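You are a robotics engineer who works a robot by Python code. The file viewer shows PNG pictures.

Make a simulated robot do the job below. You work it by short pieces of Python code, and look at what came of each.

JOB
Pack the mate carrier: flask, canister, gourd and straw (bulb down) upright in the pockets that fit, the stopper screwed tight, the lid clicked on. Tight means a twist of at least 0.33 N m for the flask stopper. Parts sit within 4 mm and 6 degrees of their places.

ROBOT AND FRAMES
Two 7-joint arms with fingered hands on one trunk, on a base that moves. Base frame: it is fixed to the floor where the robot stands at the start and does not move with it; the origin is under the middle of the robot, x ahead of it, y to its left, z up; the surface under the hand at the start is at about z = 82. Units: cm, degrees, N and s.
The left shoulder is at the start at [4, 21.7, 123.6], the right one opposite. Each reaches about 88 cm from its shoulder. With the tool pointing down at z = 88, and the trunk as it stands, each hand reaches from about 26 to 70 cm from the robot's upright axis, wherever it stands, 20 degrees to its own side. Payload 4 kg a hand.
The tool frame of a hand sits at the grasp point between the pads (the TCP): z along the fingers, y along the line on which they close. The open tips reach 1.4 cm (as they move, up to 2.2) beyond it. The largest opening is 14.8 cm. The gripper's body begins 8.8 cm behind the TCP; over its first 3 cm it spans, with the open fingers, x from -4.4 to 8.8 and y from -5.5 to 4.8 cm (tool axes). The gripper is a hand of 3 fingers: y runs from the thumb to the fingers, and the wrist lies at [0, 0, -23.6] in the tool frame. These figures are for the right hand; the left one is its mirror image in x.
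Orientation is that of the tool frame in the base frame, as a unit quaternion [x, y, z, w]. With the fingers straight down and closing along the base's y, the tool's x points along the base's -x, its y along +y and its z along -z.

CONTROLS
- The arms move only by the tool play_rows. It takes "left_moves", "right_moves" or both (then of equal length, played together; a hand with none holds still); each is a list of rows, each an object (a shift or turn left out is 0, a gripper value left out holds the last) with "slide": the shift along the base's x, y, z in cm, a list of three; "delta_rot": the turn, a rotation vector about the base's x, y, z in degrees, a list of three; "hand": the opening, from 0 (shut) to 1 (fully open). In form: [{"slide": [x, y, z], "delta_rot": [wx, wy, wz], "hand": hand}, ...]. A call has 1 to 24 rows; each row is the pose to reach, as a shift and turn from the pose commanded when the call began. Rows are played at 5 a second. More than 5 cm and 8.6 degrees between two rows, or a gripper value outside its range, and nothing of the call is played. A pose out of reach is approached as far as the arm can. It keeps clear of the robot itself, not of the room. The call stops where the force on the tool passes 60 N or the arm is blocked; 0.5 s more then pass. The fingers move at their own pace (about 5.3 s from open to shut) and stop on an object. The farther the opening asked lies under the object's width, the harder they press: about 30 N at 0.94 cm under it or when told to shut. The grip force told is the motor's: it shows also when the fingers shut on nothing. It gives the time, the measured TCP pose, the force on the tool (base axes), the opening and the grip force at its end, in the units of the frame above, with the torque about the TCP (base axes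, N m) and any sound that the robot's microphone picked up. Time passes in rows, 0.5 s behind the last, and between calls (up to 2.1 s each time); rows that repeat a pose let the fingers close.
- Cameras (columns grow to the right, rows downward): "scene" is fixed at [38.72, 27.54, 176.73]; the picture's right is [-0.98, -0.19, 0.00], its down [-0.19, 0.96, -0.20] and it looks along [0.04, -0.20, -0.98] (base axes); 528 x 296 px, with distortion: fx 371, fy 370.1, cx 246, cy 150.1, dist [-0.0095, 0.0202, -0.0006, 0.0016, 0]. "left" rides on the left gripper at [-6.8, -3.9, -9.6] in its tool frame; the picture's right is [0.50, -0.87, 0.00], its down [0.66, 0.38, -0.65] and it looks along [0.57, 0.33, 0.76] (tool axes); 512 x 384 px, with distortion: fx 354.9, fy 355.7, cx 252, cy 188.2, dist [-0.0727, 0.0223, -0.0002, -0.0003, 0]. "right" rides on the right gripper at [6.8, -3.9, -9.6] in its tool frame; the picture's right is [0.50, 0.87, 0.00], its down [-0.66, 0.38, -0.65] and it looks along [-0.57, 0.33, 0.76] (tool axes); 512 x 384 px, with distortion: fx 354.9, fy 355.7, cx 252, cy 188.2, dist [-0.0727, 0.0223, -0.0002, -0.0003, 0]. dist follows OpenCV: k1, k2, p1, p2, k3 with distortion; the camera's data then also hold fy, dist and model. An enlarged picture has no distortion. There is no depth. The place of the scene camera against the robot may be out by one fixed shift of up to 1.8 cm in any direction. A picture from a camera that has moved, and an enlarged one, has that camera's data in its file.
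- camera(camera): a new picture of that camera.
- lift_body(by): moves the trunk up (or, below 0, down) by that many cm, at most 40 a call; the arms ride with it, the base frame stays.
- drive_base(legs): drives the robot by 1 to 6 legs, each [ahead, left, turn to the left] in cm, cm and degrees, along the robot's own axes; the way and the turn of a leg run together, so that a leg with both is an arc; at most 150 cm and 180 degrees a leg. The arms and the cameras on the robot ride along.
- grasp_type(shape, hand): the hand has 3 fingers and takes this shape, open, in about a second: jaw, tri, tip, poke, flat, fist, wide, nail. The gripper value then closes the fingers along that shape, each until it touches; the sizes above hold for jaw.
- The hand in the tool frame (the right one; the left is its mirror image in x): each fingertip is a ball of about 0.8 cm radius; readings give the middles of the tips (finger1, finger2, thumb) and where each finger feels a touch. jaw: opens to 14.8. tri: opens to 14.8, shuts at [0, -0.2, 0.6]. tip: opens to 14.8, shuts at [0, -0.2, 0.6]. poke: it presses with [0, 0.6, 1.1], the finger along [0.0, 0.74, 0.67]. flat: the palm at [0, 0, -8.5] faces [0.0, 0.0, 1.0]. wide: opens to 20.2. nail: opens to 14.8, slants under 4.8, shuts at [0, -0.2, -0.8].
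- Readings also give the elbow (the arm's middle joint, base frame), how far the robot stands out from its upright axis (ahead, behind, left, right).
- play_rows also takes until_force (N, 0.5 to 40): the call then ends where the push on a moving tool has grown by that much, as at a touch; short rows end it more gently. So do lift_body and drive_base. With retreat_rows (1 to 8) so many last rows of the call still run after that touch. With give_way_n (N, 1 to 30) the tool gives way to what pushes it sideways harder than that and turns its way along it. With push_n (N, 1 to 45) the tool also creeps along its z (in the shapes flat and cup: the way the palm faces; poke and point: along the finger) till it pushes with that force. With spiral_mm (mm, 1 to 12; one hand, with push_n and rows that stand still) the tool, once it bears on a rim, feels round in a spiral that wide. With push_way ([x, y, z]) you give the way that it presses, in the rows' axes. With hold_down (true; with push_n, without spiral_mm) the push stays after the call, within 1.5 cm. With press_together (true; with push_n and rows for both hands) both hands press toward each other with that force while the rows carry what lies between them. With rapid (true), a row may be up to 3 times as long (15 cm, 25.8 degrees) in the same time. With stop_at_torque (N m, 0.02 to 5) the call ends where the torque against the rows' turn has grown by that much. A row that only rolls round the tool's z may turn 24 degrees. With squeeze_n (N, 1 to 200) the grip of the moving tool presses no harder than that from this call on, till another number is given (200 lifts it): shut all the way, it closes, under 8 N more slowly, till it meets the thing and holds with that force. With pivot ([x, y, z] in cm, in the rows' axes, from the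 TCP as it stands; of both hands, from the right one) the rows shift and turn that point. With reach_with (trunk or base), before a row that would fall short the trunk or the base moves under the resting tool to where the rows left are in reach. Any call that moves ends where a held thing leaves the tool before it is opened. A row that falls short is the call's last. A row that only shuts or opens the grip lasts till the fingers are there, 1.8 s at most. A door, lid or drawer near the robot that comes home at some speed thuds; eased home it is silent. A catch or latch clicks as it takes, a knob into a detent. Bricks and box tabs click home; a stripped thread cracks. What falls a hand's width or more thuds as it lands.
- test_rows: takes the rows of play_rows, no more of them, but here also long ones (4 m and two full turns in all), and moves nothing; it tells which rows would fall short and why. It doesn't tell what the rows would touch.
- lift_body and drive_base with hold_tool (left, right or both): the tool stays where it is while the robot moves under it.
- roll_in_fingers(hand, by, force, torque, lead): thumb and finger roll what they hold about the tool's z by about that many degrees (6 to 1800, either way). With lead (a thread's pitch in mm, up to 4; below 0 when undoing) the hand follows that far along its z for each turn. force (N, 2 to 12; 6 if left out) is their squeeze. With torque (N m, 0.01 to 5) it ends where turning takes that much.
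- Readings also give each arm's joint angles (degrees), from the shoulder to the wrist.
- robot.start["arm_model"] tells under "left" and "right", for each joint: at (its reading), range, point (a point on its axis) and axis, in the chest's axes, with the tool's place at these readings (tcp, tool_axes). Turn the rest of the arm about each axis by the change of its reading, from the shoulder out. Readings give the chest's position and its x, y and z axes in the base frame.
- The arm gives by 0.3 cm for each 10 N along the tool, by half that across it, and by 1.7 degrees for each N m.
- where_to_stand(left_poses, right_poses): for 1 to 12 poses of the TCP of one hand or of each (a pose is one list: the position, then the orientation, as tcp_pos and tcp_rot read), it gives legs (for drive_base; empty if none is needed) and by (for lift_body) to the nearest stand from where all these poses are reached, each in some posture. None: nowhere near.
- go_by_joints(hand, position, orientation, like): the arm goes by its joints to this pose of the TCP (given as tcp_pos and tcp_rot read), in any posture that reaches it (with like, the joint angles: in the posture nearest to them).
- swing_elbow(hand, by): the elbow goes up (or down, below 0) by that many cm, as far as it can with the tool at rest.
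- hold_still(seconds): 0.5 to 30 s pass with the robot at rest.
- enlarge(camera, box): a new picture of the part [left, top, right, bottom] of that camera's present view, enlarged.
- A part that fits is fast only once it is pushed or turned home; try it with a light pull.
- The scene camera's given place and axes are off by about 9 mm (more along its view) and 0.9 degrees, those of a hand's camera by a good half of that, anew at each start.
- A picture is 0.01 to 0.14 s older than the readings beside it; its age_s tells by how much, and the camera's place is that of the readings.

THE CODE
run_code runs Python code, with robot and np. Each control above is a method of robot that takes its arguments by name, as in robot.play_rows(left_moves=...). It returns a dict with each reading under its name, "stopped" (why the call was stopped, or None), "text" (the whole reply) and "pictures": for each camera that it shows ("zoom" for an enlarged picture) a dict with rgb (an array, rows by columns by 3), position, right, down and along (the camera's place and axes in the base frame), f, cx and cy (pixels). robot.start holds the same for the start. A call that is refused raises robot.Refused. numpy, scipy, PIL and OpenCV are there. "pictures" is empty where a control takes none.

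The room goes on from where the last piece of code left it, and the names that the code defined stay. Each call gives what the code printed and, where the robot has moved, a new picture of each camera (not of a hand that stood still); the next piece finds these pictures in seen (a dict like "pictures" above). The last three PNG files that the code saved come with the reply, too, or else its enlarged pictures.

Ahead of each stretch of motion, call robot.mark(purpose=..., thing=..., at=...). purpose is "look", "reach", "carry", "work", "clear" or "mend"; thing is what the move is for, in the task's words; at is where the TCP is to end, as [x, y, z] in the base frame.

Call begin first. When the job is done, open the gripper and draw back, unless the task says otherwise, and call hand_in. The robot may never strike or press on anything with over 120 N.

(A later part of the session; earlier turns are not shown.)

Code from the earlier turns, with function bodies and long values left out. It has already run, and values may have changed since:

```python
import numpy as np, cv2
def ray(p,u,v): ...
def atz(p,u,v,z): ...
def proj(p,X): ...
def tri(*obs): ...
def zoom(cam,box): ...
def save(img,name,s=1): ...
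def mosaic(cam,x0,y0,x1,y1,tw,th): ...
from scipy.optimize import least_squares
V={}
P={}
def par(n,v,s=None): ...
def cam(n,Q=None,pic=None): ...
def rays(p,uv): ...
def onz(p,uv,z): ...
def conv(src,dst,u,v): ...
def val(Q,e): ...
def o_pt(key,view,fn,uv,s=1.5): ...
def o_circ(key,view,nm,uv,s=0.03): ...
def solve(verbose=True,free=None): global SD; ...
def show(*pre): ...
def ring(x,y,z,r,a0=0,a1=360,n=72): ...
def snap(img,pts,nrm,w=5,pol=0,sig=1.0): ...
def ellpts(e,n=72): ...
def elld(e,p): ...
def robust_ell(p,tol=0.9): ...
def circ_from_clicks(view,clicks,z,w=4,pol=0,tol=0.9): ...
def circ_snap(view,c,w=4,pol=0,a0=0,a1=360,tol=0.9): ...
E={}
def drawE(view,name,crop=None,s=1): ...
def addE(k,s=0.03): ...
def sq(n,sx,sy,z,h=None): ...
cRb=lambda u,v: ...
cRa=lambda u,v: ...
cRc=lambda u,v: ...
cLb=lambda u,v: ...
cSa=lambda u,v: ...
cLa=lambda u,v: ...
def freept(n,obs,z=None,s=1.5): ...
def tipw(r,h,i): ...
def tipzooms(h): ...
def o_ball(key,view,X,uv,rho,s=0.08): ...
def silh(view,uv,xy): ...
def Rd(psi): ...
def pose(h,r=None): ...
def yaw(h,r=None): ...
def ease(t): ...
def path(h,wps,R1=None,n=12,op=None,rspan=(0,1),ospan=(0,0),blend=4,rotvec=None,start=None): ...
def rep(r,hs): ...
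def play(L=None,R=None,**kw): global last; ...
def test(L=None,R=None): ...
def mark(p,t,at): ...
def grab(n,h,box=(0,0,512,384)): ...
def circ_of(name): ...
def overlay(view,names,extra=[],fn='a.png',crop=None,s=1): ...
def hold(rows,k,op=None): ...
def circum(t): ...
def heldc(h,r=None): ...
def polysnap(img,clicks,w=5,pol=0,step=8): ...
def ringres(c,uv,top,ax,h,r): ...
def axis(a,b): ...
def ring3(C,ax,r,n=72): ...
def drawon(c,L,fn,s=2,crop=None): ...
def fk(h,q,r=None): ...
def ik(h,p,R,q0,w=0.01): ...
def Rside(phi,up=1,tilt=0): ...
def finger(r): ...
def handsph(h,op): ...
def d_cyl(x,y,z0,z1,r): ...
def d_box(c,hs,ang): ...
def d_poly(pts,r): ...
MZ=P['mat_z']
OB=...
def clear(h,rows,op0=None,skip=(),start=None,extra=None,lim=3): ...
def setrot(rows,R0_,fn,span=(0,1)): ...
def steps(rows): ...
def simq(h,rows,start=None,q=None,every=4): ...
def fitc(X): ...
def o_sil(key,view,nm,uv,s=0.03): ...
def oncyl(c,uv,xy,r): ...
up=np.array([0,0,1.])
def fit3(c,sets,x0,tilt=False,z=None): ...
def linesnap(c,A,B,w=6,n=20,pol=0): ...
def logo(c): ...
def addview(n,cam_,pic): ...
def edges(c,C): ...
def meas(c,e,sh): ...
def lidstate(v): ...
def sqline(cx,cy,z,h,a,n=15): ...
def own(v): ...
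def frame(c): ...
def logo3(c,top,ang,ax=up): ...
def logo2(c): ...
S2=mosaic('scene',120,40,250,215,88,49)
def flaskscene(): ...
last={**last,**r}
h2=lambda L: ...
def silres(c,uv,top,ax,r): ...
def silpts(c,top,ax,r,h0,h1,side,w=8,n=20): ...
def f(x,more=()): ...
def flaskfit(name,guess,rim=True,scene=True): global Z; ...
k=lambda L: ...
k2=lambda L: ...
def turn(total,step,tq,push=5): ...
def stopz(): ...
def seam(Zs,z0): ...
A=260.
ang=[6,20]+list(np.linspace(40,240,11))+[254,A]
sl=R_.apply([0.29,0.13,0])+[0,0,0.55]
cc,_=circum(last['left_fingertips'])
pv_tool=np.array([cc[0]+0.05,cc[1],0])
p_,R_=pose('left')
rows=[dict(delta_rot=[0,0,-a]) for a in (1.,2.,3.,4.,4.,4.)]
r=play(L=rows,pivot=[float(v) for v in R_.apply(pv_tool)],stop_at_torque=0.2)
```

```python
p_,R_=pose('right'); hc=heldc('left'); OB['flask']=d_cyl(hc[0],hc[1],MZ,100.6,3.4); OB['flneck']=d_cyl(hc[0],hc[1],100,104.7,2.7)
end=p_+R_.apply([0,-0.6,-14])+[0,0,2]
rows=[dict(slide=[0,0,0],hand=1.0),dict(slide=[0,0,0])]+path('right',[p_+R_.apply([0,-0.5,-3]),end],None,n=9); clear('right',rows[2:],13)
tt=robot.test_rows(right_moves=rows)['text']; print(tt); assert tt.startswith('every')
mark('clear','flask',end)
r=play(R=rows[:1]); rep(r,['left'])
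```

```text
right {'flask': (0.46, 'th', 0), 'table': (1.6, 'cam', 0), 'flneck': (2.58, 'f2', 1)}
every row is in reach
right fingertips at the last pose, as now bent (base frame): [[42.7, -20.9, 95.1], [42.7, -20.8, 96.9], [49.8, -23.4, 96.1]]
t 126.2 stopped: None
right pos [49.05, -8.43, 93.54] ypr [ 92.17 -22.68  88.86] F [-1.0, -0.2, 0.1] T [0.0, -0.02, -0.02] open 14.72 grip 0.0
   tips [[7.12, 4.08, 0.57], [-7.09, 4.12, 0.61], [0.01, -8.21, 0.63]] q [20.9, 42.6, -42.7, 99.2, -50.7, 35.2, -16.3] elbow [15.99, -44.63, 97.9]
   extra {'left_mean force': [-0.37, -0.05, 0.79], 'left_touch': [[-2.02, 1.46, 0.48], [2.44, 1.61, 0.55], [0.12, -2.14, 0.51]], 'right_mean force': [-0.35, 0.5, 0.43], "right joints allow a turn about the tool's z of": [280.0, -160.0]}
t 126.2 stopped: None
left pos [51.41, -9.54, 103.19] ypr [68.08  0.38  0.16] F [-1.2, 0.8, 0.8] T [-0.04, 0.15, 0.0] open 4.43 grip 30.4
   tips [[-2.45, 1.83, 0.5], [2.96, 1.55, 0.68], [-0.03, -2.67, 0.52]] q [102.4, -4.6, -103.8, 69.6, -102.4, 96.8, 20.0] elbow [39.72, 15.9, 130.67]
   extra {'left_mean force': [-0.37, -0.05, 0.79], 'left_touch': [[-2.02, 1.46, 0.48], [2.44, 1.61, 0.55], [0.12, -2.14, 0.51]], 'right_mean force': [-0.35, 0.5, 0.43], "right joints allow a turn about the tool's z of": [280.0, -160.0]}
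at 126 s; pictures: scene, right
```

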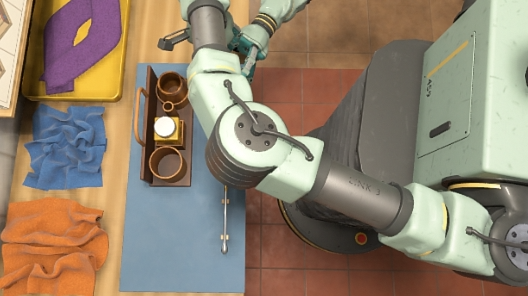

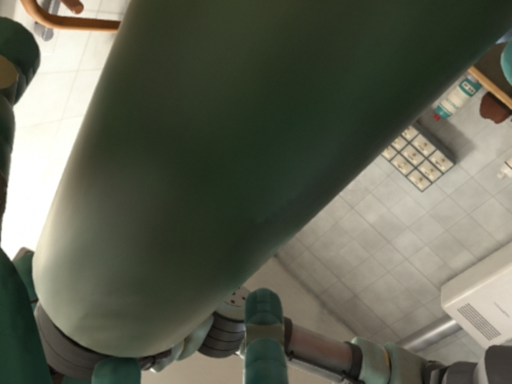

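```python
r=play(R=rows[2:])
grab('L12','left'); grab('R8','right'); ZS=zoom('scene',[175,55,263,110])
def flaskaxis(views,top,z=None,x0=None,prior=0.0):
    x=np.array([*top,0,0]) if x0 is None else np.array(x0)
    for w in (3,1.5,1):
        t_=x[:3];ax=axis(*x[3:]); S=[]
        for c,spans,px in views:
            S+=[(c,silpts(c,t_,ax,3.38,a,b,sd,px*w,30)) for sd in (1,-1) for a,b in spans]
        S=[m for m in S if len(m[1])]
        def f(x): return np.concatenate([[(x[2]-top[2])*5],(x[:2]-top[:2])*prior]+[silres(c,q,x[:3],axis(*x[3:]),3.38) for c,q in S])
        s=least_squares(f,x,loss='cauchy',f_scale=0.03); x=s.x
    return x,np.median(np.abs(s.fun)).round(3),[len(q) for c,q in S]
hc=heldc('left'); top=np.array([hc[0],hc[1],103.13]); print(hc)
print('left',flaskaxis([(cam('L12'),[(5,19)],5)],top)); print('right',flaskaxis([(cam('R8'),[(4.5,16)],5)],top))
c=cam('L12'); stp=circ_from_clicks('L12',[(495,590),(905,600),(700,450),(710,740)],104.7,8,0); print('stopper',fit3(c,[(stp,0,P['st_rt'])],[51,-9.5,104.7],True))
save(V['L12']['pic'],'a.png',0.7); save(ZS,'b.png',1.5)
```

```text
t 128.4 stopped: None
right pos [43.98, -21.25, 95.85] ypr [ 92.22 -22.75  88.81] F [0.8, -0.5, 0.3] T [-0.01, 0.0, -0.01] open 14.72 grip 0.0
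   tips [[7.12, 4.08, 0.57], [-7.09, 4.12, 0.61], [0.01, -8.21, 0.63]] q [6.0, 57.5, -26.6, 101.2, -40.7, 51.2, -29.6] elbow [8.78, -51.71, 103.38]
   extra {'left_touch': [[-2.23, 1.35, 0.56], [2.38, 1.62, 0.58], [0.1, -2.11, 0.52]], "right joints allow a turn about the tool's z of": [270.0, -160.0]}
[ 51.06  -9.51 102.68]
left (array([ 51.33,  -9.53, 103.13,   0.16,  -0.29]), np.float64(0.002), [28, 30])
right (array([ 51.14,  -9.3 , 103.13,   0.5 ,  -0.87]), np.float64(0.01), [7, 18])
stopper (array([ 51.26,  -9.58, 104.63,  -0.15,  -0.34]), np.float64(0.005))
at 128 s; pictures: scene, right, a.png, b.png
```

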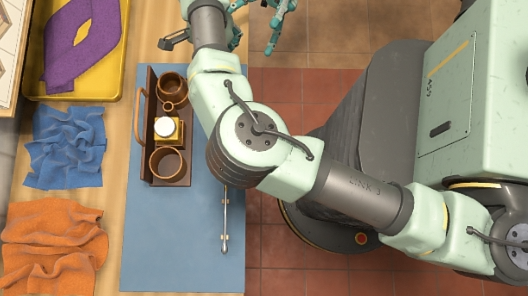

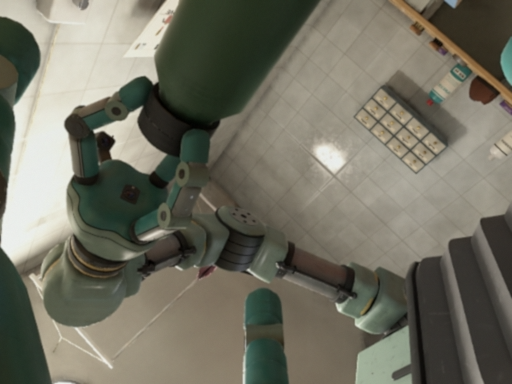

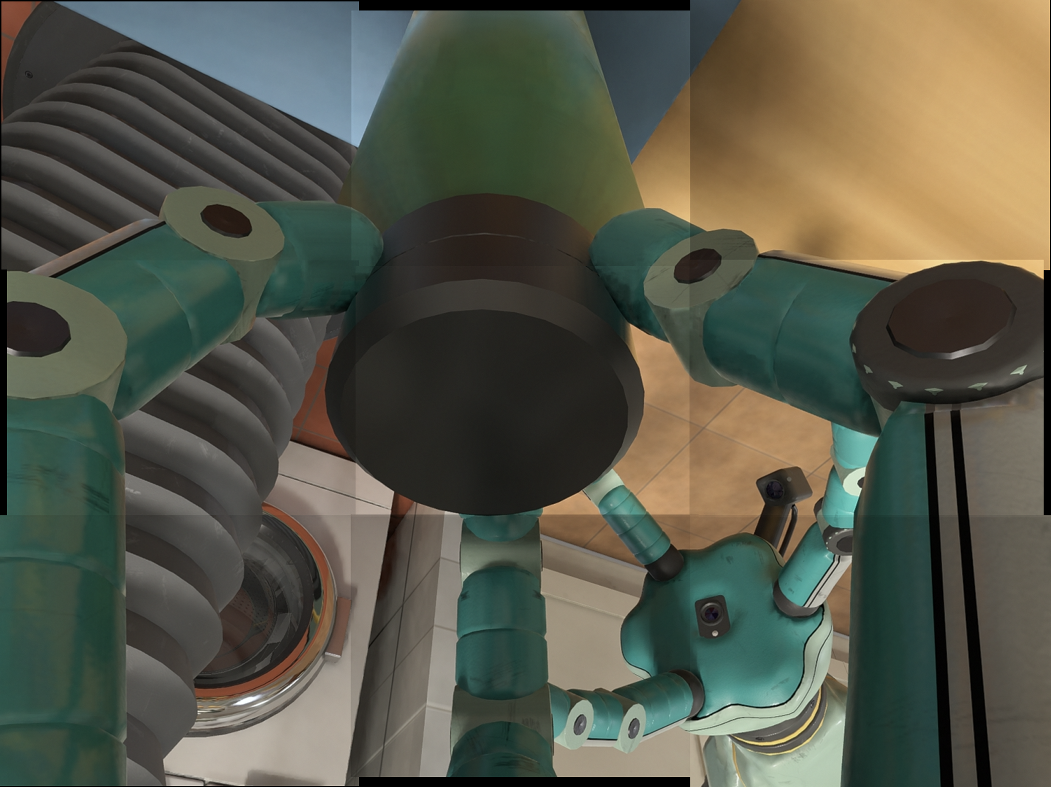

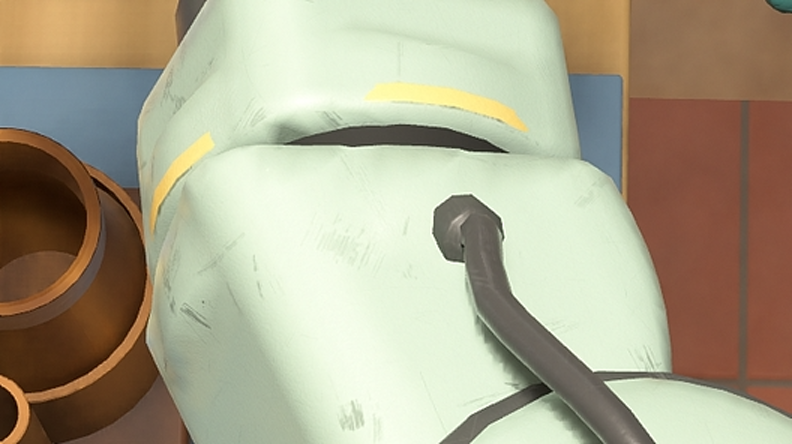

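```python
del OB['flask'],OB['flneck']
p_,R_=pose('left'); off=np.array([-0.25,0.03]); t=np.array([P['pF_x'],P['pF_y']])-off
held=np.array([[0.1+2.9*np.cos(a),0.3+2.9*np.sin(a),z,0.5] for a in np.arange(0,6.28,.4) for z in (5,10,14,16,18,19.55)])
rows=path('left',[p_+[0,0.5,7],[53.5,9,115.8],[*t,116],[*t,113.1]],None,n=20,blend=6); steps(rows); clear('left',rows,extra=held)
tt=robot.test_rows(left_moves=rows)['text']; print(tt); assert tt.startswith('every')
mark('carry','flask',[*t,104.6])
r=play(L=rows)
grab('L13','left'); hc=heldc('left'); top=np.array([hc[0],hc[1],last['left_tcp_pos'][2]-0.05]); print(hc)
x,e,n=flaskaxis([(cam('L13'),[(5,18)],5)],top); print(x,e,n,'bottom',x[:3]-20*axis(*x[3:]))
ZT=zoom('left',[160,0,330,128]); ct=cam('L13',pic=ZT)
drawon(ct,[ring(*circ_of('pF_o')),ring(*circ_of('pF_i')),ring3(x[:3]-20*axis(*x[3:]),axis(*x[3:]),3.38,36)],'a.png',2)
ZS=zoom('scene',[125,135,213,190]); save(ZS,'b.png',1.5); overlay('L13',['pF_o','pT_o'],fn='c.png',s=0.7)
```

```text
max step 2.49 0.0
left {'table': (-0.04, 'held', 0), 'pF': (0.78, 'held', 19), 'lid': (1.14, 'held', 13), 'wall': (1.38, 'held', 19), 'can': (1.66, 'held', 19), 'handle': (2.45, 'held', 19), 'plate': (2.69, 'held', 2)}
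every row is in reach
left fingertips at the last pose, as now bent (base frame): [[58.6, 16.9, 112.5], [56.6, 11.9, 112.4], [61.6, 12.9, 112.5]]
t 133.5 stopped: None
left pos [59.2, 13.8, 113.07] ypr [68.24  0.13  0.19] F [-0.2, 0.1, -3.0] T [0.0, 0.01, -0.01] open 4.43 grip 30.2
   tips [[-2.58, 1.59, 0.49], [2.87, 1.8, 0.61], [-0.03, -2.67, 0.52]] q [113.7, 19.8, -110.3, 68.5, -98.9, 106.2, -11.3] elbow [37.0, 31.3, 136.69]
   extra {'left_touch': [[-2.32, 1.32, 0.48], [2.37, 1.58, 0.58], [0.02, -2.06, 0.47]], "left joints allow a turn about the tool's z of": [160.0, -190.0]}
[ 58.79  13.75 112.57]
[ 58.84  13.91 113.02  -0.76  -0.52] 0.003 [28, 30] bottom [59.11 14.09 93.02]
at 134 s; pictures: scene, left, a.png, b.png, c.png
```

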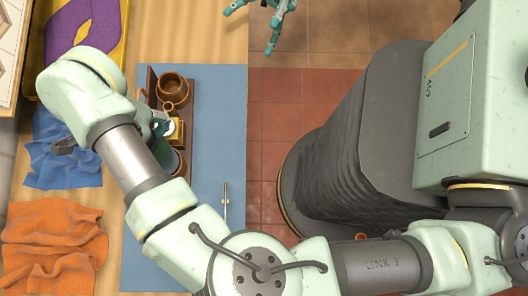

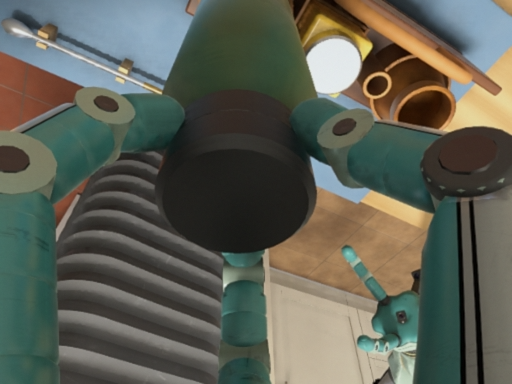

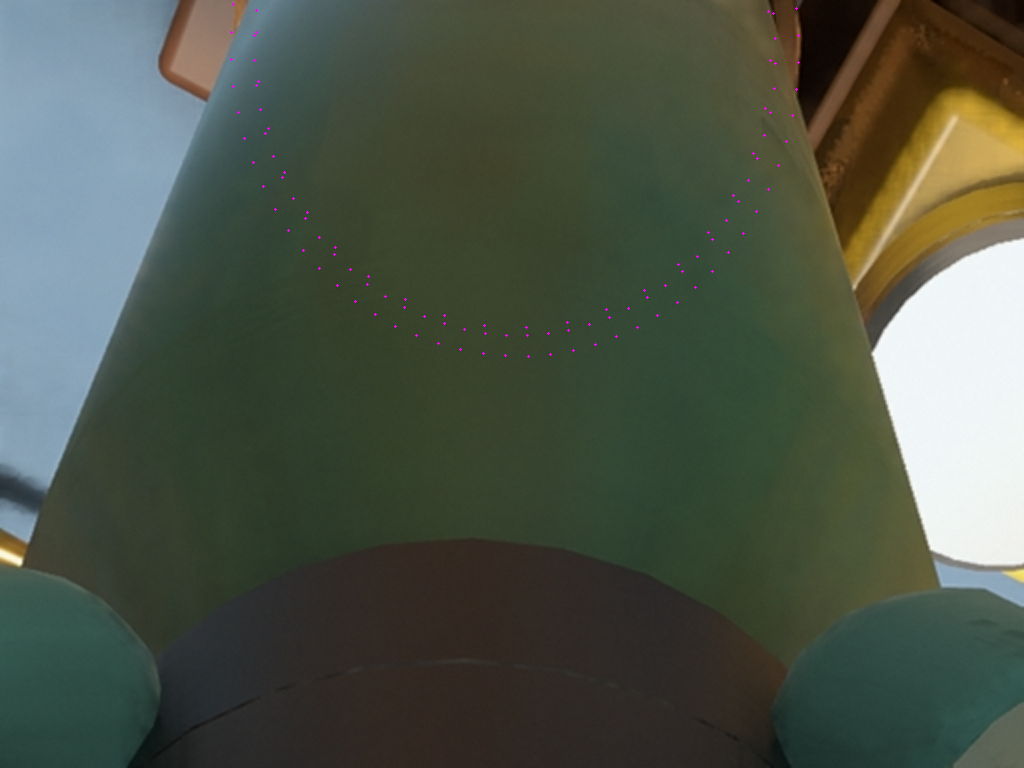

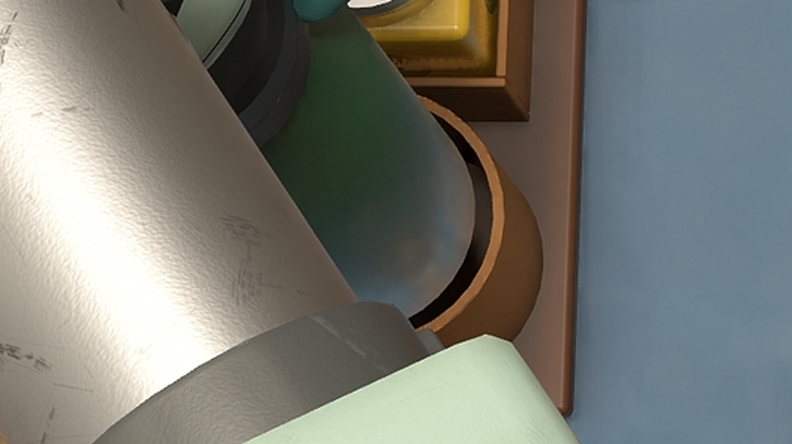

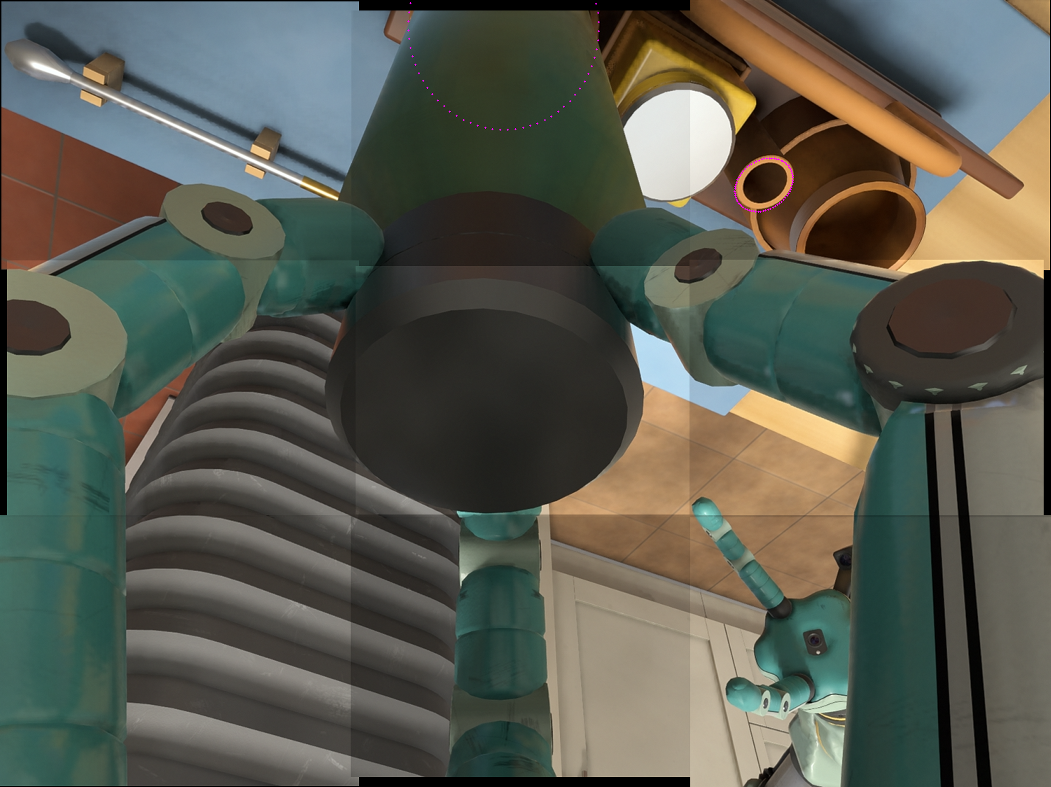

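```python
E[('L13','pT_i')]=circ_snap('L13',circ_of('pT_i'),4,1); addE(('L13','pT_i'))
for n_,uv in dict(r1f=(261,153),r1n=(255,172),r2f=(95,76),r2n=(91,98)).items(): freept(n_,{'L13':np.array(uv)/0.7},'rest_z',2.5)
solve(False,own('L13')); show('L13')
c2_=cam('S0',pic=S2); ref=polysnap(S2['rgb'],[(555,362),(580,380),(612,386),(648,378),(676,356),(689,325)],3,step=3)
t0=np.array([P['fl_x'],P['fl_y'],P['fl_z']]); rb=np.median(ringres(c2_,ref,t0,up,19.9,0)); print('ref bottom radius',rb,np.std(ringres(c2_,ref,t0,up,19.9,0)))
cs=cam('S0',pic=ZS); k=lambda L:(np.array(L,float)+.5)/1.5-.5
bt=polysnap(ZS['rgb'],k([(472,185),(474,225),(461,268),(437,298),(415,315)]),3,step=3); sl=polysnap(ZS['rgb'],k([(360,18),(400,72),(450,140)]),3,step=3)
ri=polysnap(ZS['rgb'],k([(435,110),(475,155),(492,210),(480,275),(440,316)]),3,step=3); print('pocket rim',fit3(cs,[(ri,0,P['pF_ri'])],[58.9,13.9,92.1],z=P['pF_z']),P['pF_x'],P['pF_y'])
c=cam('L13'); stp=circ_from_clicks('L13',[(495,590),(905,600),(700,450),(710,740)],114.6,10,0); xs,_=fit3(c,[(stp,0,P['st_rt'])],[59,14,114.6]); print('stopper top',xs)
x,e,n=flaskaxis([(c,[(5,18)],5)],np.r_[xs[:2],xs[2]-1.5]); print(x,x[:3]-20*axis(*x[3:]))
S=[silpts(c,x[:3],axis(*x[3:]),3.38,5,18,sd,5,30) for sd in (1,-1)]
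def f(y):
    t_=y[:3];ax=axis(*y[3:]); return np.concatenate([[(y[2]-xs[2]+1.5)*3],(y[:2]-xs[:2])*2,ringres(cs,bt,t_,ax,19.9,rb),silres(cs,sl,t_,ax,3.4)]+[silres(c,q,t_,ax,3.38) for q in S])
s=least_squares(f,x,loss='soft_l1',f_scale=0.03); y=s.x; print(y,np.std(s.fun),'bottom',y[:3]-20*axis(*y[3:]))
```

```text
L13_tx=-0.02±0.05  L13_rx=-0.02±0.08  L13_ty=0.06±0.05  L13_ry=-0.10±0.08  L13_tz=-0.04±0.05  L13_rz=0.12±0.07
ref bottom radius 3.425026753619744 0.01735064816966671
pocket rim (array([58.96, 13.88, 92.13, -0.  ,  0.  ]), np.float64(0.009)) 58.89706512969384 13.926218121214594
stopper top [ 58.67  13.84 114.56  -0.    -0.  ]
[ 58.8   13.93 113.06  -0.73  -0.49] [59.06 14.11 93.06]
[ 58.68  13.98 113.11  -1.38  -0.14] 0.046856210136032694 bottom [59.16 14.03 93.12]
at 134 s; pictures: none, as the robot has not moved
```

```python
zs=(0.2,0.45,0.7,0.95,1.2,1.5,2.0,2.5,3.0,3.5,4.0,4.5,5.0,5.5,6.0,6.5,7.0,7.5,8.0,8.3,8.5,8.7,8.9,9.1)
rows=[dict(slide=[-0.19,-0.13,-z],delta_rot=[-0.35,0.85,0]) for z in zs]
r=play(L=rows,pivot=[0,0,-20.],until_force=5)
ZS=zoom('scene',[125,135,213,190]); save(ZS,'b.png',1.5)
```

```text
t 138.9 stopped: stopped in row 24 (left hand): the force on the tool changed by as much as was asked; the commanded pose now lies on the row's line, as far along as the tool got
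left pos [59.43, 13.92, 104.36] ypr [68.24  0.89 -0.32] F [0.8, 0.5, 0.0] T [0.05, -0.03, -0.02] open 4.43 grip 30.1
   tips [[-2.58, 1.59, 0.49], [2.87, 1.8, 0.61], [-0.03, -2.67, 0.52]] q [104.9, 21.1, -109.9, 71.5, -101.1, 97.7, -5.1] elbow [38.36, 32.32, 131.58]
   extra {'left_touch': [[-2.35, 1.42, 0.56], [2.43, 1.56, 0.64], [0.1, -2.09, 0.48]], "left joints allow a turn about the tool's z of": [160.0, -180.0], 'stopped in row 24 (left hand)': "the force on the tool changed by as much as was asked; the commanded pose now lies on the row's line, as far along as the tool got"}
at 139 s; pictures: scene, left, b.png
```

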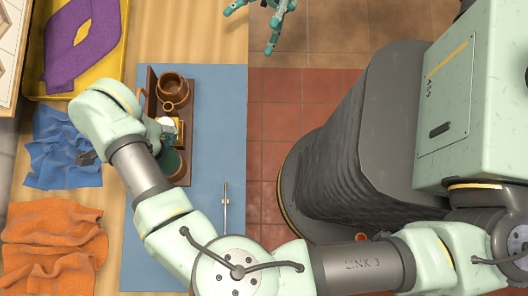

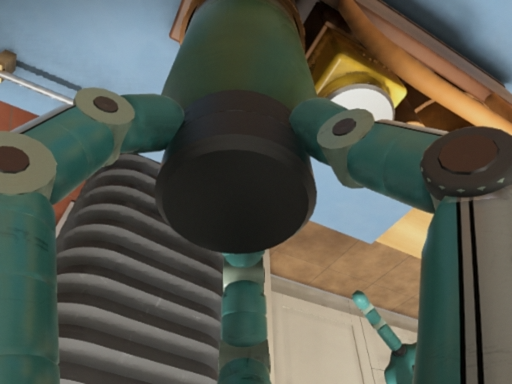

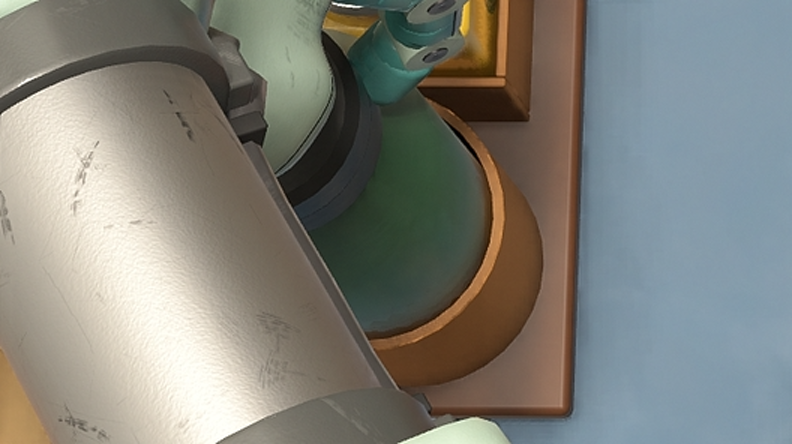

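```python
OB['flask']=d_cyl(P['pF_x'],P['pF_y'],84.5,102,3.43); OB['flneck']=d_cyl(P['pF_x'],P['pF_y'],101,106,2.65)
A0=np.array([P['stip_x'],P['stip_y'],P['straw_z']]);B0=np.array([P['sneck_x'],P['sneck_y'],P['straw_z']]); u0=(B0-A0)/np.linalg.norm(B0-A0)
SS=[]
for v,a,b,w in (('S0',5.6,12.4,3),('L0',6,12.3,5),('L1',6,9,7),('R1',7.5,10.5,4),('L13',6,12,3),('L8',6.5,11.5,8),('R0',7,11,3)):
    c=cam(v)
    for sd in (1,-1):
        q=silpts(c,A0,-u0,0.3,a,b,sd,w,15)
        if len(q)>5: SS.append((v,c,q))
def f(x):
    A=A0+[x[0],0,x[1]];B=B0+[x[2],0,x[3]];u=(B-A)/np.linalg.norm(B-A); return np.concatenate([silres(c,q,A,u,x[4]) for v,c,q in SS]+[[(x[1]-x[3])*3,(x[0]-x[2])*1]])
s=least_squares(f,[0,0,0,0,.3],loss='soft_l1',f_scale=.04); x=s.x; SA=A0+[x[0],0,x[1]];SB=B0+[x[2],0,x[3]];su=(SB-SA)/np.linalg.norm(SB-SA); print(x,SA,SB,np.degrees(np.arctan2(su[1],su[0])))
print([(v,np.median(silres(c,q,SA,su,x[4])).round(2)) for v,c,q in SS])
print('len',(onz(cam('S0'),(626,1293),SA[2])[0]-SA)@su,'bulb width',np.linalg.norm(np.diff(onz(cam('S0'),[(607,1268),(647,1268)],SA[2]),axis=0)),'rest1',(np.array([P['r1f_x'],P['r1f_y'],85.5])-SA)@su)
sang=np.degrees(np.arctan2(su[1],su[0])); p_,R_=pose('left')
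for nm,ps,up_ in (('A',sang-180,-1),('B',sang,1)):
  for phi in (-15,0,10):
    Rg=Rd(ps); G=SA+su*7.9-Rg.apply([0,-0.45,0.55]); Rf=Rside(phi,up_); T=np.array([P['pT_x'],P['pT_y'],95.0])-Rf.apply([0,-0.4,0.5])
    rr=lambda R:[float(v) for v in (R*R_.inv()).as_rotvec(degrees=True)]
    rows=[dict(slide=[0,0,5]),dict(slide=list(G+[0,0,6]-p_),delta_rot=rr(Rg)),dict(slide=list(G-p_),delta_rot=rr(Rg)),dict(slide=list(G+[0,0,10]-p_),delta_rot=rr(Rg)),dict(slide=list(T+[0,0,9]-p_),delta_rot=rr(Rf)),dict(slide=list(T-p_),delta_rot=rr(Rf))]
    print(nm,phi,np.degrees((Rf*Rg.inv()).magnitude()).round(),robot.test_rows(left_moves=rows)['text'].split('left fingertips')[0].strip())
    clear('left',[dict(slide=[0,0,z]) for z in (0,2,4,8)],1.8,start=(T,Rf))
```

```text
[-0.   -0.12  0.01 -0.12  0.3 ] [44.77 15.19 85.43] [42.39 29.24 85.43] 99.612009581374
[('S0', np.float64(-0.09)), ('S0', np.float64(-0.08)), ('L0', np.float64(-0.07)), ('L0', np.float64(0.02)), ('L1', np.float64(0.04)), ('L1', np.float64(-0.0)), ('R1', np.float64(0.03)), ('R1', np.float64(0.01)), ('L13', np.float64(-0.02)), ('L13', np.float64(-0.01)), ('L8', np.float64(0.05)), ('L8', np.float64(0.01)), ('R0', np.float64(0.04)), ('R0', np.float64(0.03))]
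len 17.362216916422565 bulb width 1.584717295783675 rest1 4.747980209424473
A -15 107.0 left hand would fall short: row 5, 6 (row 5: joint 5 at its end (1 is at the shoulder); short by 12.5 cm and 55.0 degrees; another posture of the arm reaches the last pose; with reach_with the robot looks for a place from which the rows are in reach)
left {'can': (-1.86, 'f2', 0), 'lid': (-0.68, 'f2', 2), 'tube': (-0.38, 'f2', 0), 'pS': (0.13, 'f2', 0), 'gourd': (1.88, 'th', 0), 'handle': (2.99, 'f1', 2)}
A 0 115.0 left hand would fall short: row 5, 6 (row 5: joint 5 at its end (1 is at the shoulder); short by 13.6 cm and 63.0 degrees; another posture of the arm reaches the last pose; with reach_with the robot looks for a place from which the rows are in reach)
left {'can': (-1.02, 'f2', 0), 'tube': (-0.39, 'f2', 0), 'lid': (0.32, 'f2', 1), 'pS': (0.39, 'f2', 0), 'gourd': (1.62, 'th', 0)}
A 10 120.0 left hand would fall short: row 5, 6 (row 5: joint 5 at its end (1 is at the shoulder); short by 14.0 cm and 68.0 degrees; another posture of the arm reaches the last pose; with reach_with the robot looks for a place from which the rows are in reach)
left {'tube': (-0.39, 'f2', 0), 'can': (-0.38, 'f2', 1), 'pS': (0.74, 'f2', 0), 'lid': (0.77, 'f2', 1), 'gourd': (1.25, 'th', 0)}
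B -15 107.0 left hand would fall short: row 5, 6 (row 5: joint 5 at its end (1 is at the shoulder); short by 13.4 cm and 50.0 degrees; another posture of the arm reaches the last pose; with reach_with the robot looks for a place from which the rows are in reach)
left {'lid': (-1.39, 'th', 0), 'tube': (-0.42, 'f1', 0), 'can': (0.35, 'th', 0), 'gourd': (1.06, 'f1', 0), 'plate': (2.35, 'cam', 0), 'pS': (2.49, 'f1', 0), 'table': (2.76, 'cam', 0), 'pG': (2.89, 'f1', 0), 'handle': (2.97, 'th', 3)}
B 0 115.0 left hand would fall short: row 5, 6 (row 5: joint 5 at its end (1 is at the shoulder); short by 16.2 cm and 63.0 degrees; another posture of the arm reaches the last pose; with reach_with the robot looks for a place from which the rows are in reach)
left {'tube': (-0.41, 'f1', 0), 'lid': (-0.39, 'th', 0), 'can': (0.48, 'th', 0), 'gourd': (0.87, 'f1', 0), 'pG': (2.04, 'f1', 0), 'table': (2.76, 'cam', 0)}
B 10 120.0 left hand would fall short: row 5, 6 (row 5: joint 5 at its end (1 is at the shoulder); short by 17.4 cm and 71.0 degrees; another posture of the arm reaches the last pose; with reach_with the robot looks for a place from which the rows are in reach)
left {'tube': (-0.41, 'f1', 0), 'lid': (0.32, 'th', 0), 'can': (0.54, 'th', 0), 'gourd': (0.58, 'f1', 0), 'pG': (1.51, 'f1', 0), 'table': (2.76, 'cam', 0)}
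at 139 s; pictures: scene
```

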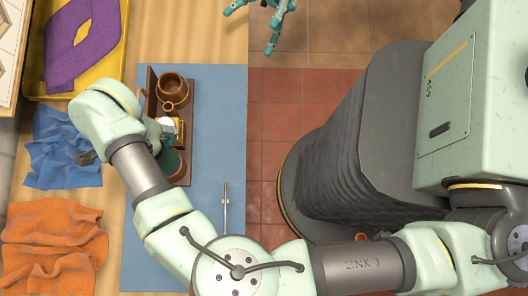

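```python
def tst(h,poses):
    p_,R_=pose(h); rows=[dict(slide=[float(v) for v in np.array(p)-p_],delta_rot=[float(v) for v in (R*R_.inv()).as_rotvec(degrees=True)]) for p,R in poses]
    return robot.test_rows(**{h+'_moves':rows})['text'].split(h+' fingertips')[0].strip()[:130]
def Tp(Rf,z=95.3): return np.array([P['pT_x'],P['pT_y'],z])-Rf.apply([0,-0.4,0.5])
p_,R_=pose('left')
for nm,ps,up_ in (('A',sang-180,-1),('B',sang,1)):
  Rg=Rd(ps); G=SA+su*7.9-Rg.apply([0,-0.45,0.55])
  for pm in (-80,-60,-45):
    for phi in (0,15):
      Rf=Rside(phi,up_); T=Tp(Rf)
      print('L',nm,pm,phi,tst('left',[(p_+[0,0,5],R_),(G+[0,0,6],Rg),(G,Rg),(G+[0,0,8],Rg),([46,8,102],Rside(pm,up_)),(T+[0,0,9],Rf),(T,Rf)]))
p_,R_=pose('right')
for nm,ps,up_ in (('A',sang-180,-1),('B',sang,1)):
  Rg=Rd(ps); G=SA+su*7.9-Rg.apply([0,-0.45,0.55])
  for phi in (20,35,50):
      Rf=Rside(phi,up_); T=Tp(Rf)
      print('R',nm,phi,tst('right',[(G+[0,0,8],Rg),(G,Rg),(G+[0,0,8],Rg),(T+[0,0,9],Rf),(T,Rf)]))
      clear('right',[dict(slide=[0,0,z]) for z in (0,2,4,8)],1.6,start=(T,Rf),lim=1.5)
rng=np.random.default_rng(1)
for h,phi,up_ in (('left',10,1),('left',15,-1)):
    Rf=Rside(phi,up_); T=Tp(Rf,100); seen_=[]
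    for i in range(25):
        q0=np.array([rng.uniform(0,90),rng.uniform(0,50),rng.uniform(-90,-10),90,rng.uniform(-160,160),rng.uniform(-120,120),rng.uniform(-170,170)])
        q,e=ik(h,T,Rf,q0,0.003)
        if e<0.1: seen_.append((q.round(),fk(h,q)[2][3].round()))
    for q,el in sorted(seen_,key=lambda a:(a[0][5]>0,a[1][2]))[::2]: print(h,up_,q,el)
```

```text
L A -80 0 left hand would fall short: row 6, 7 (row 6: the arm would meet the robot's body; short by 6.9 cm and 39.0 degrees; another postur
L A -80 15 left hand would fall short: row 6, 7 (row 6: the arm would meet the robot's body; short by 8.5 cm and 56.0 degrees; another postur
L A -60 0 left hand would fall short: row 6, 7 (row 6: the arm would meet the robot's body; short by 8.8 cm and 37.0 degrees; another postur
L A -60 15 left hand would fall short: row 6, 7 (row 6: joint 5 at its end (1 is at the shoulder); short by 10.4 cm and 53.0 degrees; another
L A -45 0 left hand would fall short: row 6, 7 (row 6: the arm would meet the robot's body; short by 11.3 cm and 35.0 degrees; another postu
L A -45 15 left hand would fall short: row 6, 7 (row 6: the arm would meet the robot's body; short by 12.5 cm and 51.0 degrees; another postu
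L B -80 0 every row is in reach
L B -80 15 every row is in reach
L B -60 0 every row is in reach
L B -60 15 every row is in reach
L B -45 0 left hand would fall short: row 6, 7 (row 6: the arm would meet the robot's body; short by 11.7 cm and 35.0 degrees; another postu
L B -45 15 left hand would fall short: row 6, 7 (row 6: the arm would meet the robot's body; short by 12.9 cm and 51.0 degrees; another postu
R A 20 right hand would fall short: row 1, 2, 3, 4 (row 1: joint 5, 7 at its end (1 is at the shoulder); short by 13.9 cm and 51.0 degree
right {'tube': (-0.15, 'f1', 0), 'can': (0.21, 'f1', 0), 'lid': (1.03, 'f1', 1), 'gourd': (1.2, 'th', 0), 'pS': (1.32, 'f1', 0)}
R A 35 right hand would fall short: row 1, 2, 3, 4 (row 1: joint 5, 7 at its end (1 is at the shoulder); short by 13.9 cm and 51.0 degree
right {'tube': (-0.16, 'f1', 0), 'can': (0.91, 'f1', 0), 'gourd': (1.05, 'th', 0), 'lid': (1.16, 'f1', 1)}
R A 50 right hand would fall short: row 1, 2, 3, 4 (row 1: joint 5, 7 at its end (1 is at the shoulder); short by 13.9 cm and 51.0 degree
right {'tube': (-0.17, 'f1', 0), 'pG': (1.0, 'cam', 0), 'gourd': (1.05, 'th', 0), 'can': (1.06, 'f1', 0), 'lid': (1.35, 'f1', 1)}
R B 20 right hand would fall short: row 2, 3, 4, 5 (row 2: joint 2 at its end (1 is at the shoulder); short by 5.9 cm and 1.0 degrees; an
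right {'tube': (-0.17, 'f2', 0), 'gourd': (0.12, 'f2', 0), 'lid': (0.85, 'th', 0), 'can': (0.97, 'th', 0)}
R B 35 right hand would fall short: row 2, 3, 4, 5 (row 2: joint 2 at its end (1 is at the shoulder); short by 5.9 cm and 1.0 degrees; an
right {'gourd': (-1.0, 'f2', 1), 'tube': (-0.16, 'f2', 0), 'lid': (1.17, 'th', 0), 'pG': (1.44, 'f2', 0), 'can': (1.49, 'th', 0)}
R B 50 right hand would fall short: row 2, 3, 4, 5 (row 2: joint 2 at its end (1 is at the shoulder); short by 5.9 cm and 1.0 degrees; an
right {'gourd': (-2.36, 'f2', 0), 'tube': (-0.16, 'f2', 0), 'lid': (1.36, 'th', 0), 'pG': (1.44, 'f2', 0)}
left 1 [ 11. -23. -22.  95. -62. -44. -30.] [13.  6. 91.]
left 1 [ 11. -23. -22.  95. -62. -44. -30.] [13.  6. 91.]
left 1 [ 13. -18. -28.  95. -58. -51. -25.] [14.  9. 91.]
left 1 [ 11. -23. -22.  95. -62. -44. -30.] [13.  6. 91.]
left 1 [ 14. -16. -30.  95. -56. -54. -22.] [15. 10. 91.]
left 1 [ 22.  -6. -44.  95. -43. -72.  -9.] [20. 15. 91.]
left 1 [ 31.   1. -57.  95. -30. -88.   5.] [24. 20. 93.]
left 1 [ 32.   2. -58.  95. -29. -90.   6.] [25. 20. 93.]
left 1 [  55.    8.  -90.   95.    7. -121.   43.] [ 34.  24. 103.]
left 1 [  65.    7. -103.   95.   23. -130.   60.] [ 37.  23. 107.]
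left 1 [ 19.  -9. -39.  95.  96.  67. 130.] [18. 14. 91.]
left -1 [ 21. -10. -41.  93. -49. -73. 172.] [19. 13. 91.]
left -1 [ 17. -15. -34.  93. -56. -64. 166.] [16. 10. 91.]
left -1 [ 21. -10. -41.  93. -49. -73. 172.] [19. 13. 91.]
left -1 [  31.   -1.  -57.   93.  -31.  -94. -172.] [24. 18. 93.]
left -1 [  31.   -1.  -57.   93.  -31.  -94. -172.] [24. 18. 93.]
left -1 [  42.    4.  -72.   93.  -13. -111. -155.] [29. 21. 97.]
left -1 [  53.    6.  -87.   93.    7. -125. -136.] [ 33.  22. 102.]
left -1 [  59.    6.  -95.   93.   19. -132. -125.] [ 35.  22. 105.]
left -1 [  84.   -4. -130.   93.   66. -145.  -80.] [ 40.  16. 118.]
left -1 [ 14. -20. -27.  93.  88.  55. -48.] [15.  8. 91.]
left -1 [ 12. -23. -24.  93.  87.  51. -48.] [14.  6. 92.]
left -1 [ 39.   3. -68.  93.  95. 106. -47.] [28. 21. 96.]
left -1 [ 48.   6. -80.  93.  97. 118. -46.] [31. 22. 99.]
at 139 s; pictures: scene
```

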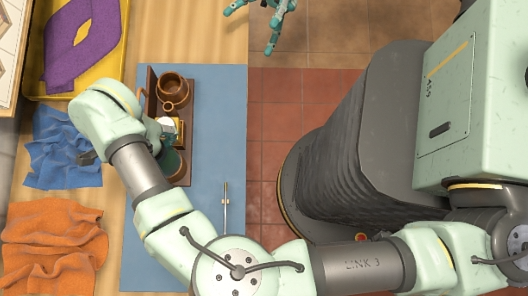

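```python
p_,R_=pose('left'); e=p_+[-0.35,0,4.2]
rows=[dict(slide=[0,0,0],hand=6.9/14.8)]+path('left',[p_+[-0.3,0,0.6],e],None,n=4,blend=.5)
clear('left',rows,6.9)
mark('clear','flask',e)
r=play(L=rows)
p_,R_=pose('left'); Rg=Rd(sang); G=SA+su*7.85-Rg.apply([0,-0.42,0.58])
rows=path('left',[p_+[-9,5,0.5],G+[0,0,12],G+[0,0,4]],Rg,n=14,op=2.8,blend=7,ospan=(0.2,1)); steps(rows); clear('left',rows)
tt=robot.test_rows(left_moves=rows)['text']; print(tt); assert tt.startswith('every') and r['stopped'] is None
mark('reach','straw',G)
r=play(L=rows)
grab('L14','left'); overlay('L14',[],[np.linspace(SA,SB,40)]+[[P[n+'_x'],P[n+'_y'],P['rest_z']] for n in ('r1f','r1n','r2f','r2n')],s=0.7)
S3=mosaic('scene',120,40,208,215,88,49); save(S3,'b.png'); print(G)
```

```text
left {'flneck': (0.31, 'f2', 0), 'flask': (1.02, 'f2', 0)}
t 141.2 stopped: None
left pos [58.92, 13.76, 108.6] ypr [67.99  1.05 -0.29] F [0.5, 0.1, -0.6] T [0.0, 0.0, 0.01] open 6.89 grip 0.0
   tips [[-3.7, 2.07, 0.72], [3.68, 2.13, 0.62], [-0.07, -4.19, 0.55]] q [109.2, 21.0, -109.8, 71.3, -99.7, 101.8, -7.5] elbow [37.32, 32.15, 133.7]
   extra {"left joints allow a turn about the tool's z of": [160.0, -180.0]}
max step 3.23 2.81
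left {'flneck': (1.11, 'th', 4), 'straw': (2.91, 'f2', 13), 'rest1': (2.93, 'f2', 13)}
every row is in reach
left fingertips at the last pose, as now bent (base frame): [[40.4, 26.2, 89.4], [41.7, 18.9, 89.4], [47.2, 23.6, 89.4]]
t 145.0 stopped: None
left pos [43.03, 23.0, 90.04] ypr [99.66 -0.06  0.25] F [-0.7, 0.6, 0.7] T [-0.02, -0.03, 0.01] open 2.7 grip 0.0
   tips [[-1.95, 1.08, 0.64], [1.9, 1.13, 0.65], [0.05, -2.22, 0.54]] q [91.4, 47.2, -111.5, 116.1, -123.3, 84.7, 55.4] elbow [31.2, 46.5, 123.18]
   extra {"left joints allow a turn about the tool's z of": [240.0, -150.0]}
[43.04 22.86 86.01]
at 145 s; pictures: scene, left, a.png, b.png
```

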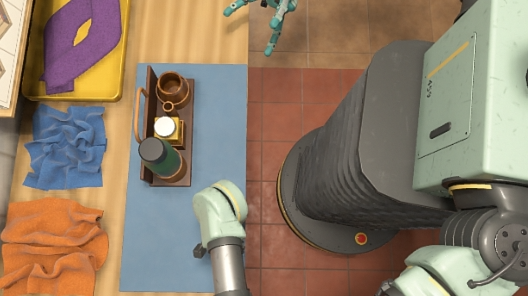

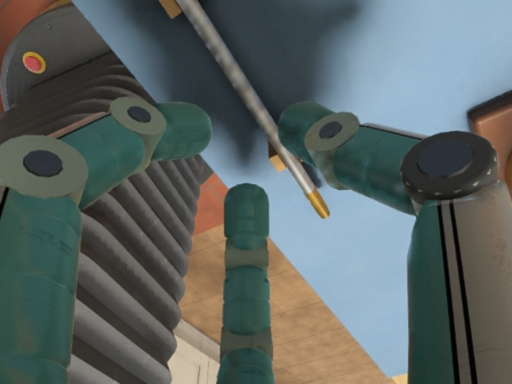

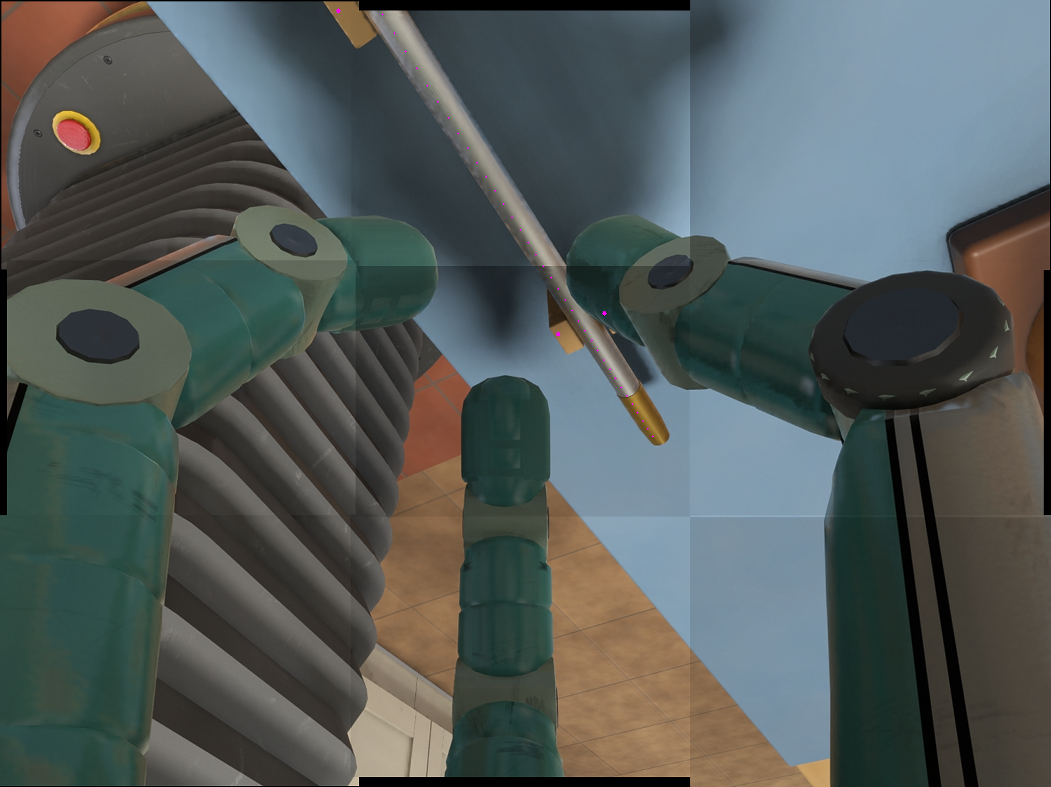

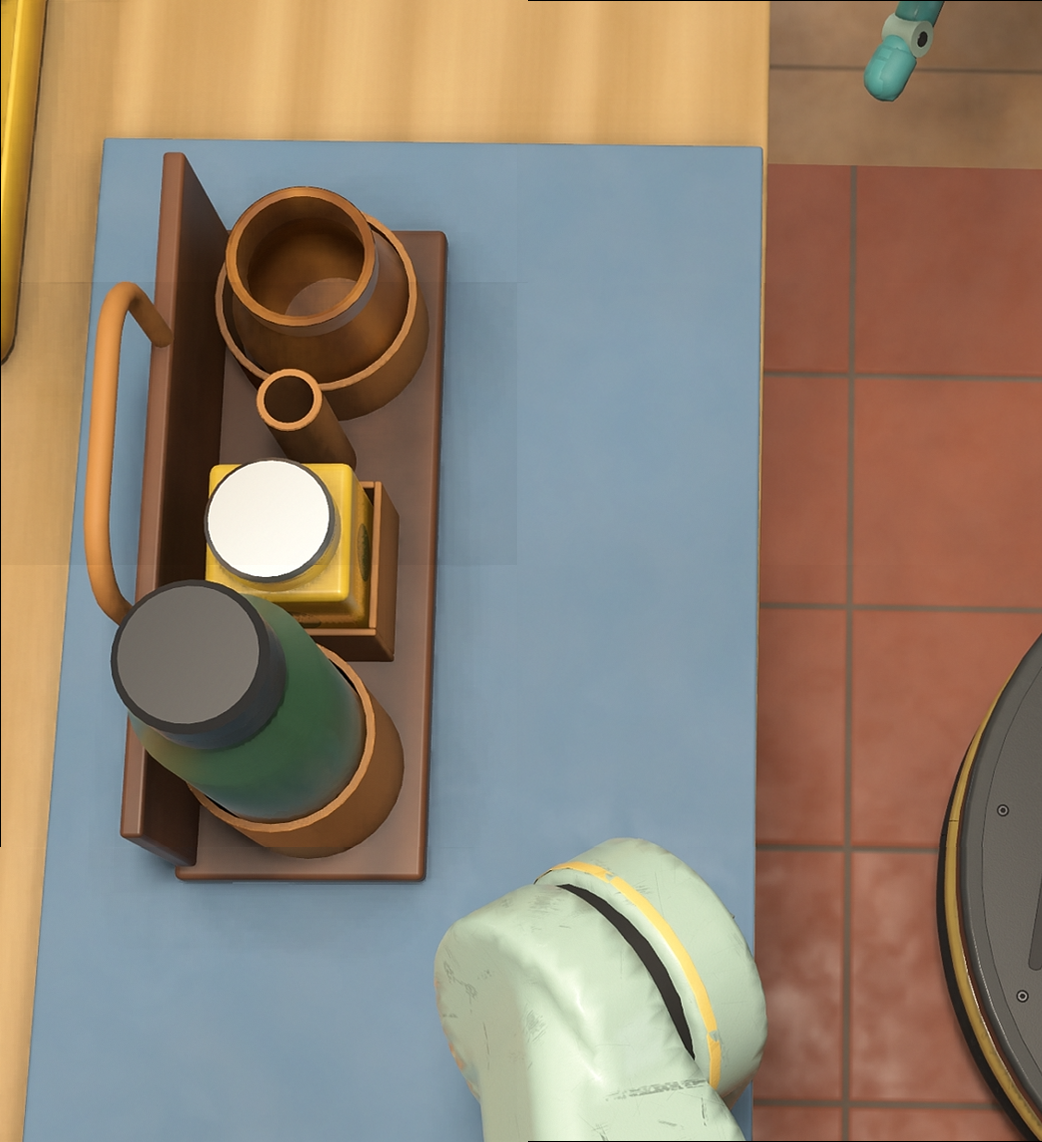

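```python
addview('S3','scene',S3); q=circ_snap('S3',circ_of('pT_i'),5,1); q0=E[('S0','pT_i')]
TUBE=np.array([P['pT_x'],P['pT_y']])+fitc(onz(cam('S3'),q,P['pT_z']))[0]-fitc(onz(cam('S0'),q0,P['pT_z']))[0]; print(TUBE,len(q))
rows=hold(path('left',[G+[0.04,0.05,0.03]],Rg,n=5),3,op=0); clear('left',rows[:5])
r=play(L=rows,squeeze_n=14)
grab('L15','left'); save(V['L15']['pic'],'a.png',0.7)
```

```text
[61.37  0.71] 72
left {'rest1': (-0.02, 'f2', 4), 'straw': (0.17, 'f2', 4), 'table': (1.35, 'f1', 4), 'rest2': (1.82, 'f1', 4)}
t 148.2 stopped: stopped in row 8 (left hand): the held thing left the tool; the commanded pose is now the measured one
left pos [43.14, 22.81, 86.09] ypr [99.73 -0.1  -0.24] F [-0.4, -0.3, -0.5] T [0.01, 0.01, 0.01] open 0.36 grip 0.2
   tips [[-0.53, 0.31, 0.62], [0.68, 0.27, 0.49], [0.12, -0.91, 0.61]] q [87.2, 45.8, -113.4, 113.3, -125.4, 79.6, 57.5] elbow [31.57, 45.65, 121.01]
   extra {'left_mean force': [-0.15, 0.16, 0.18], 'right_mean force': [-0.05, -0.15, 0.33], "left joints allow a turn about the tool's z of": [240.0, -150.0], 'stopped in row 8 (left hand)': 'the held thing left the tool; the commanded pose is now the measured one'}
at 149 s; pictures: scene, left, a.png
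```

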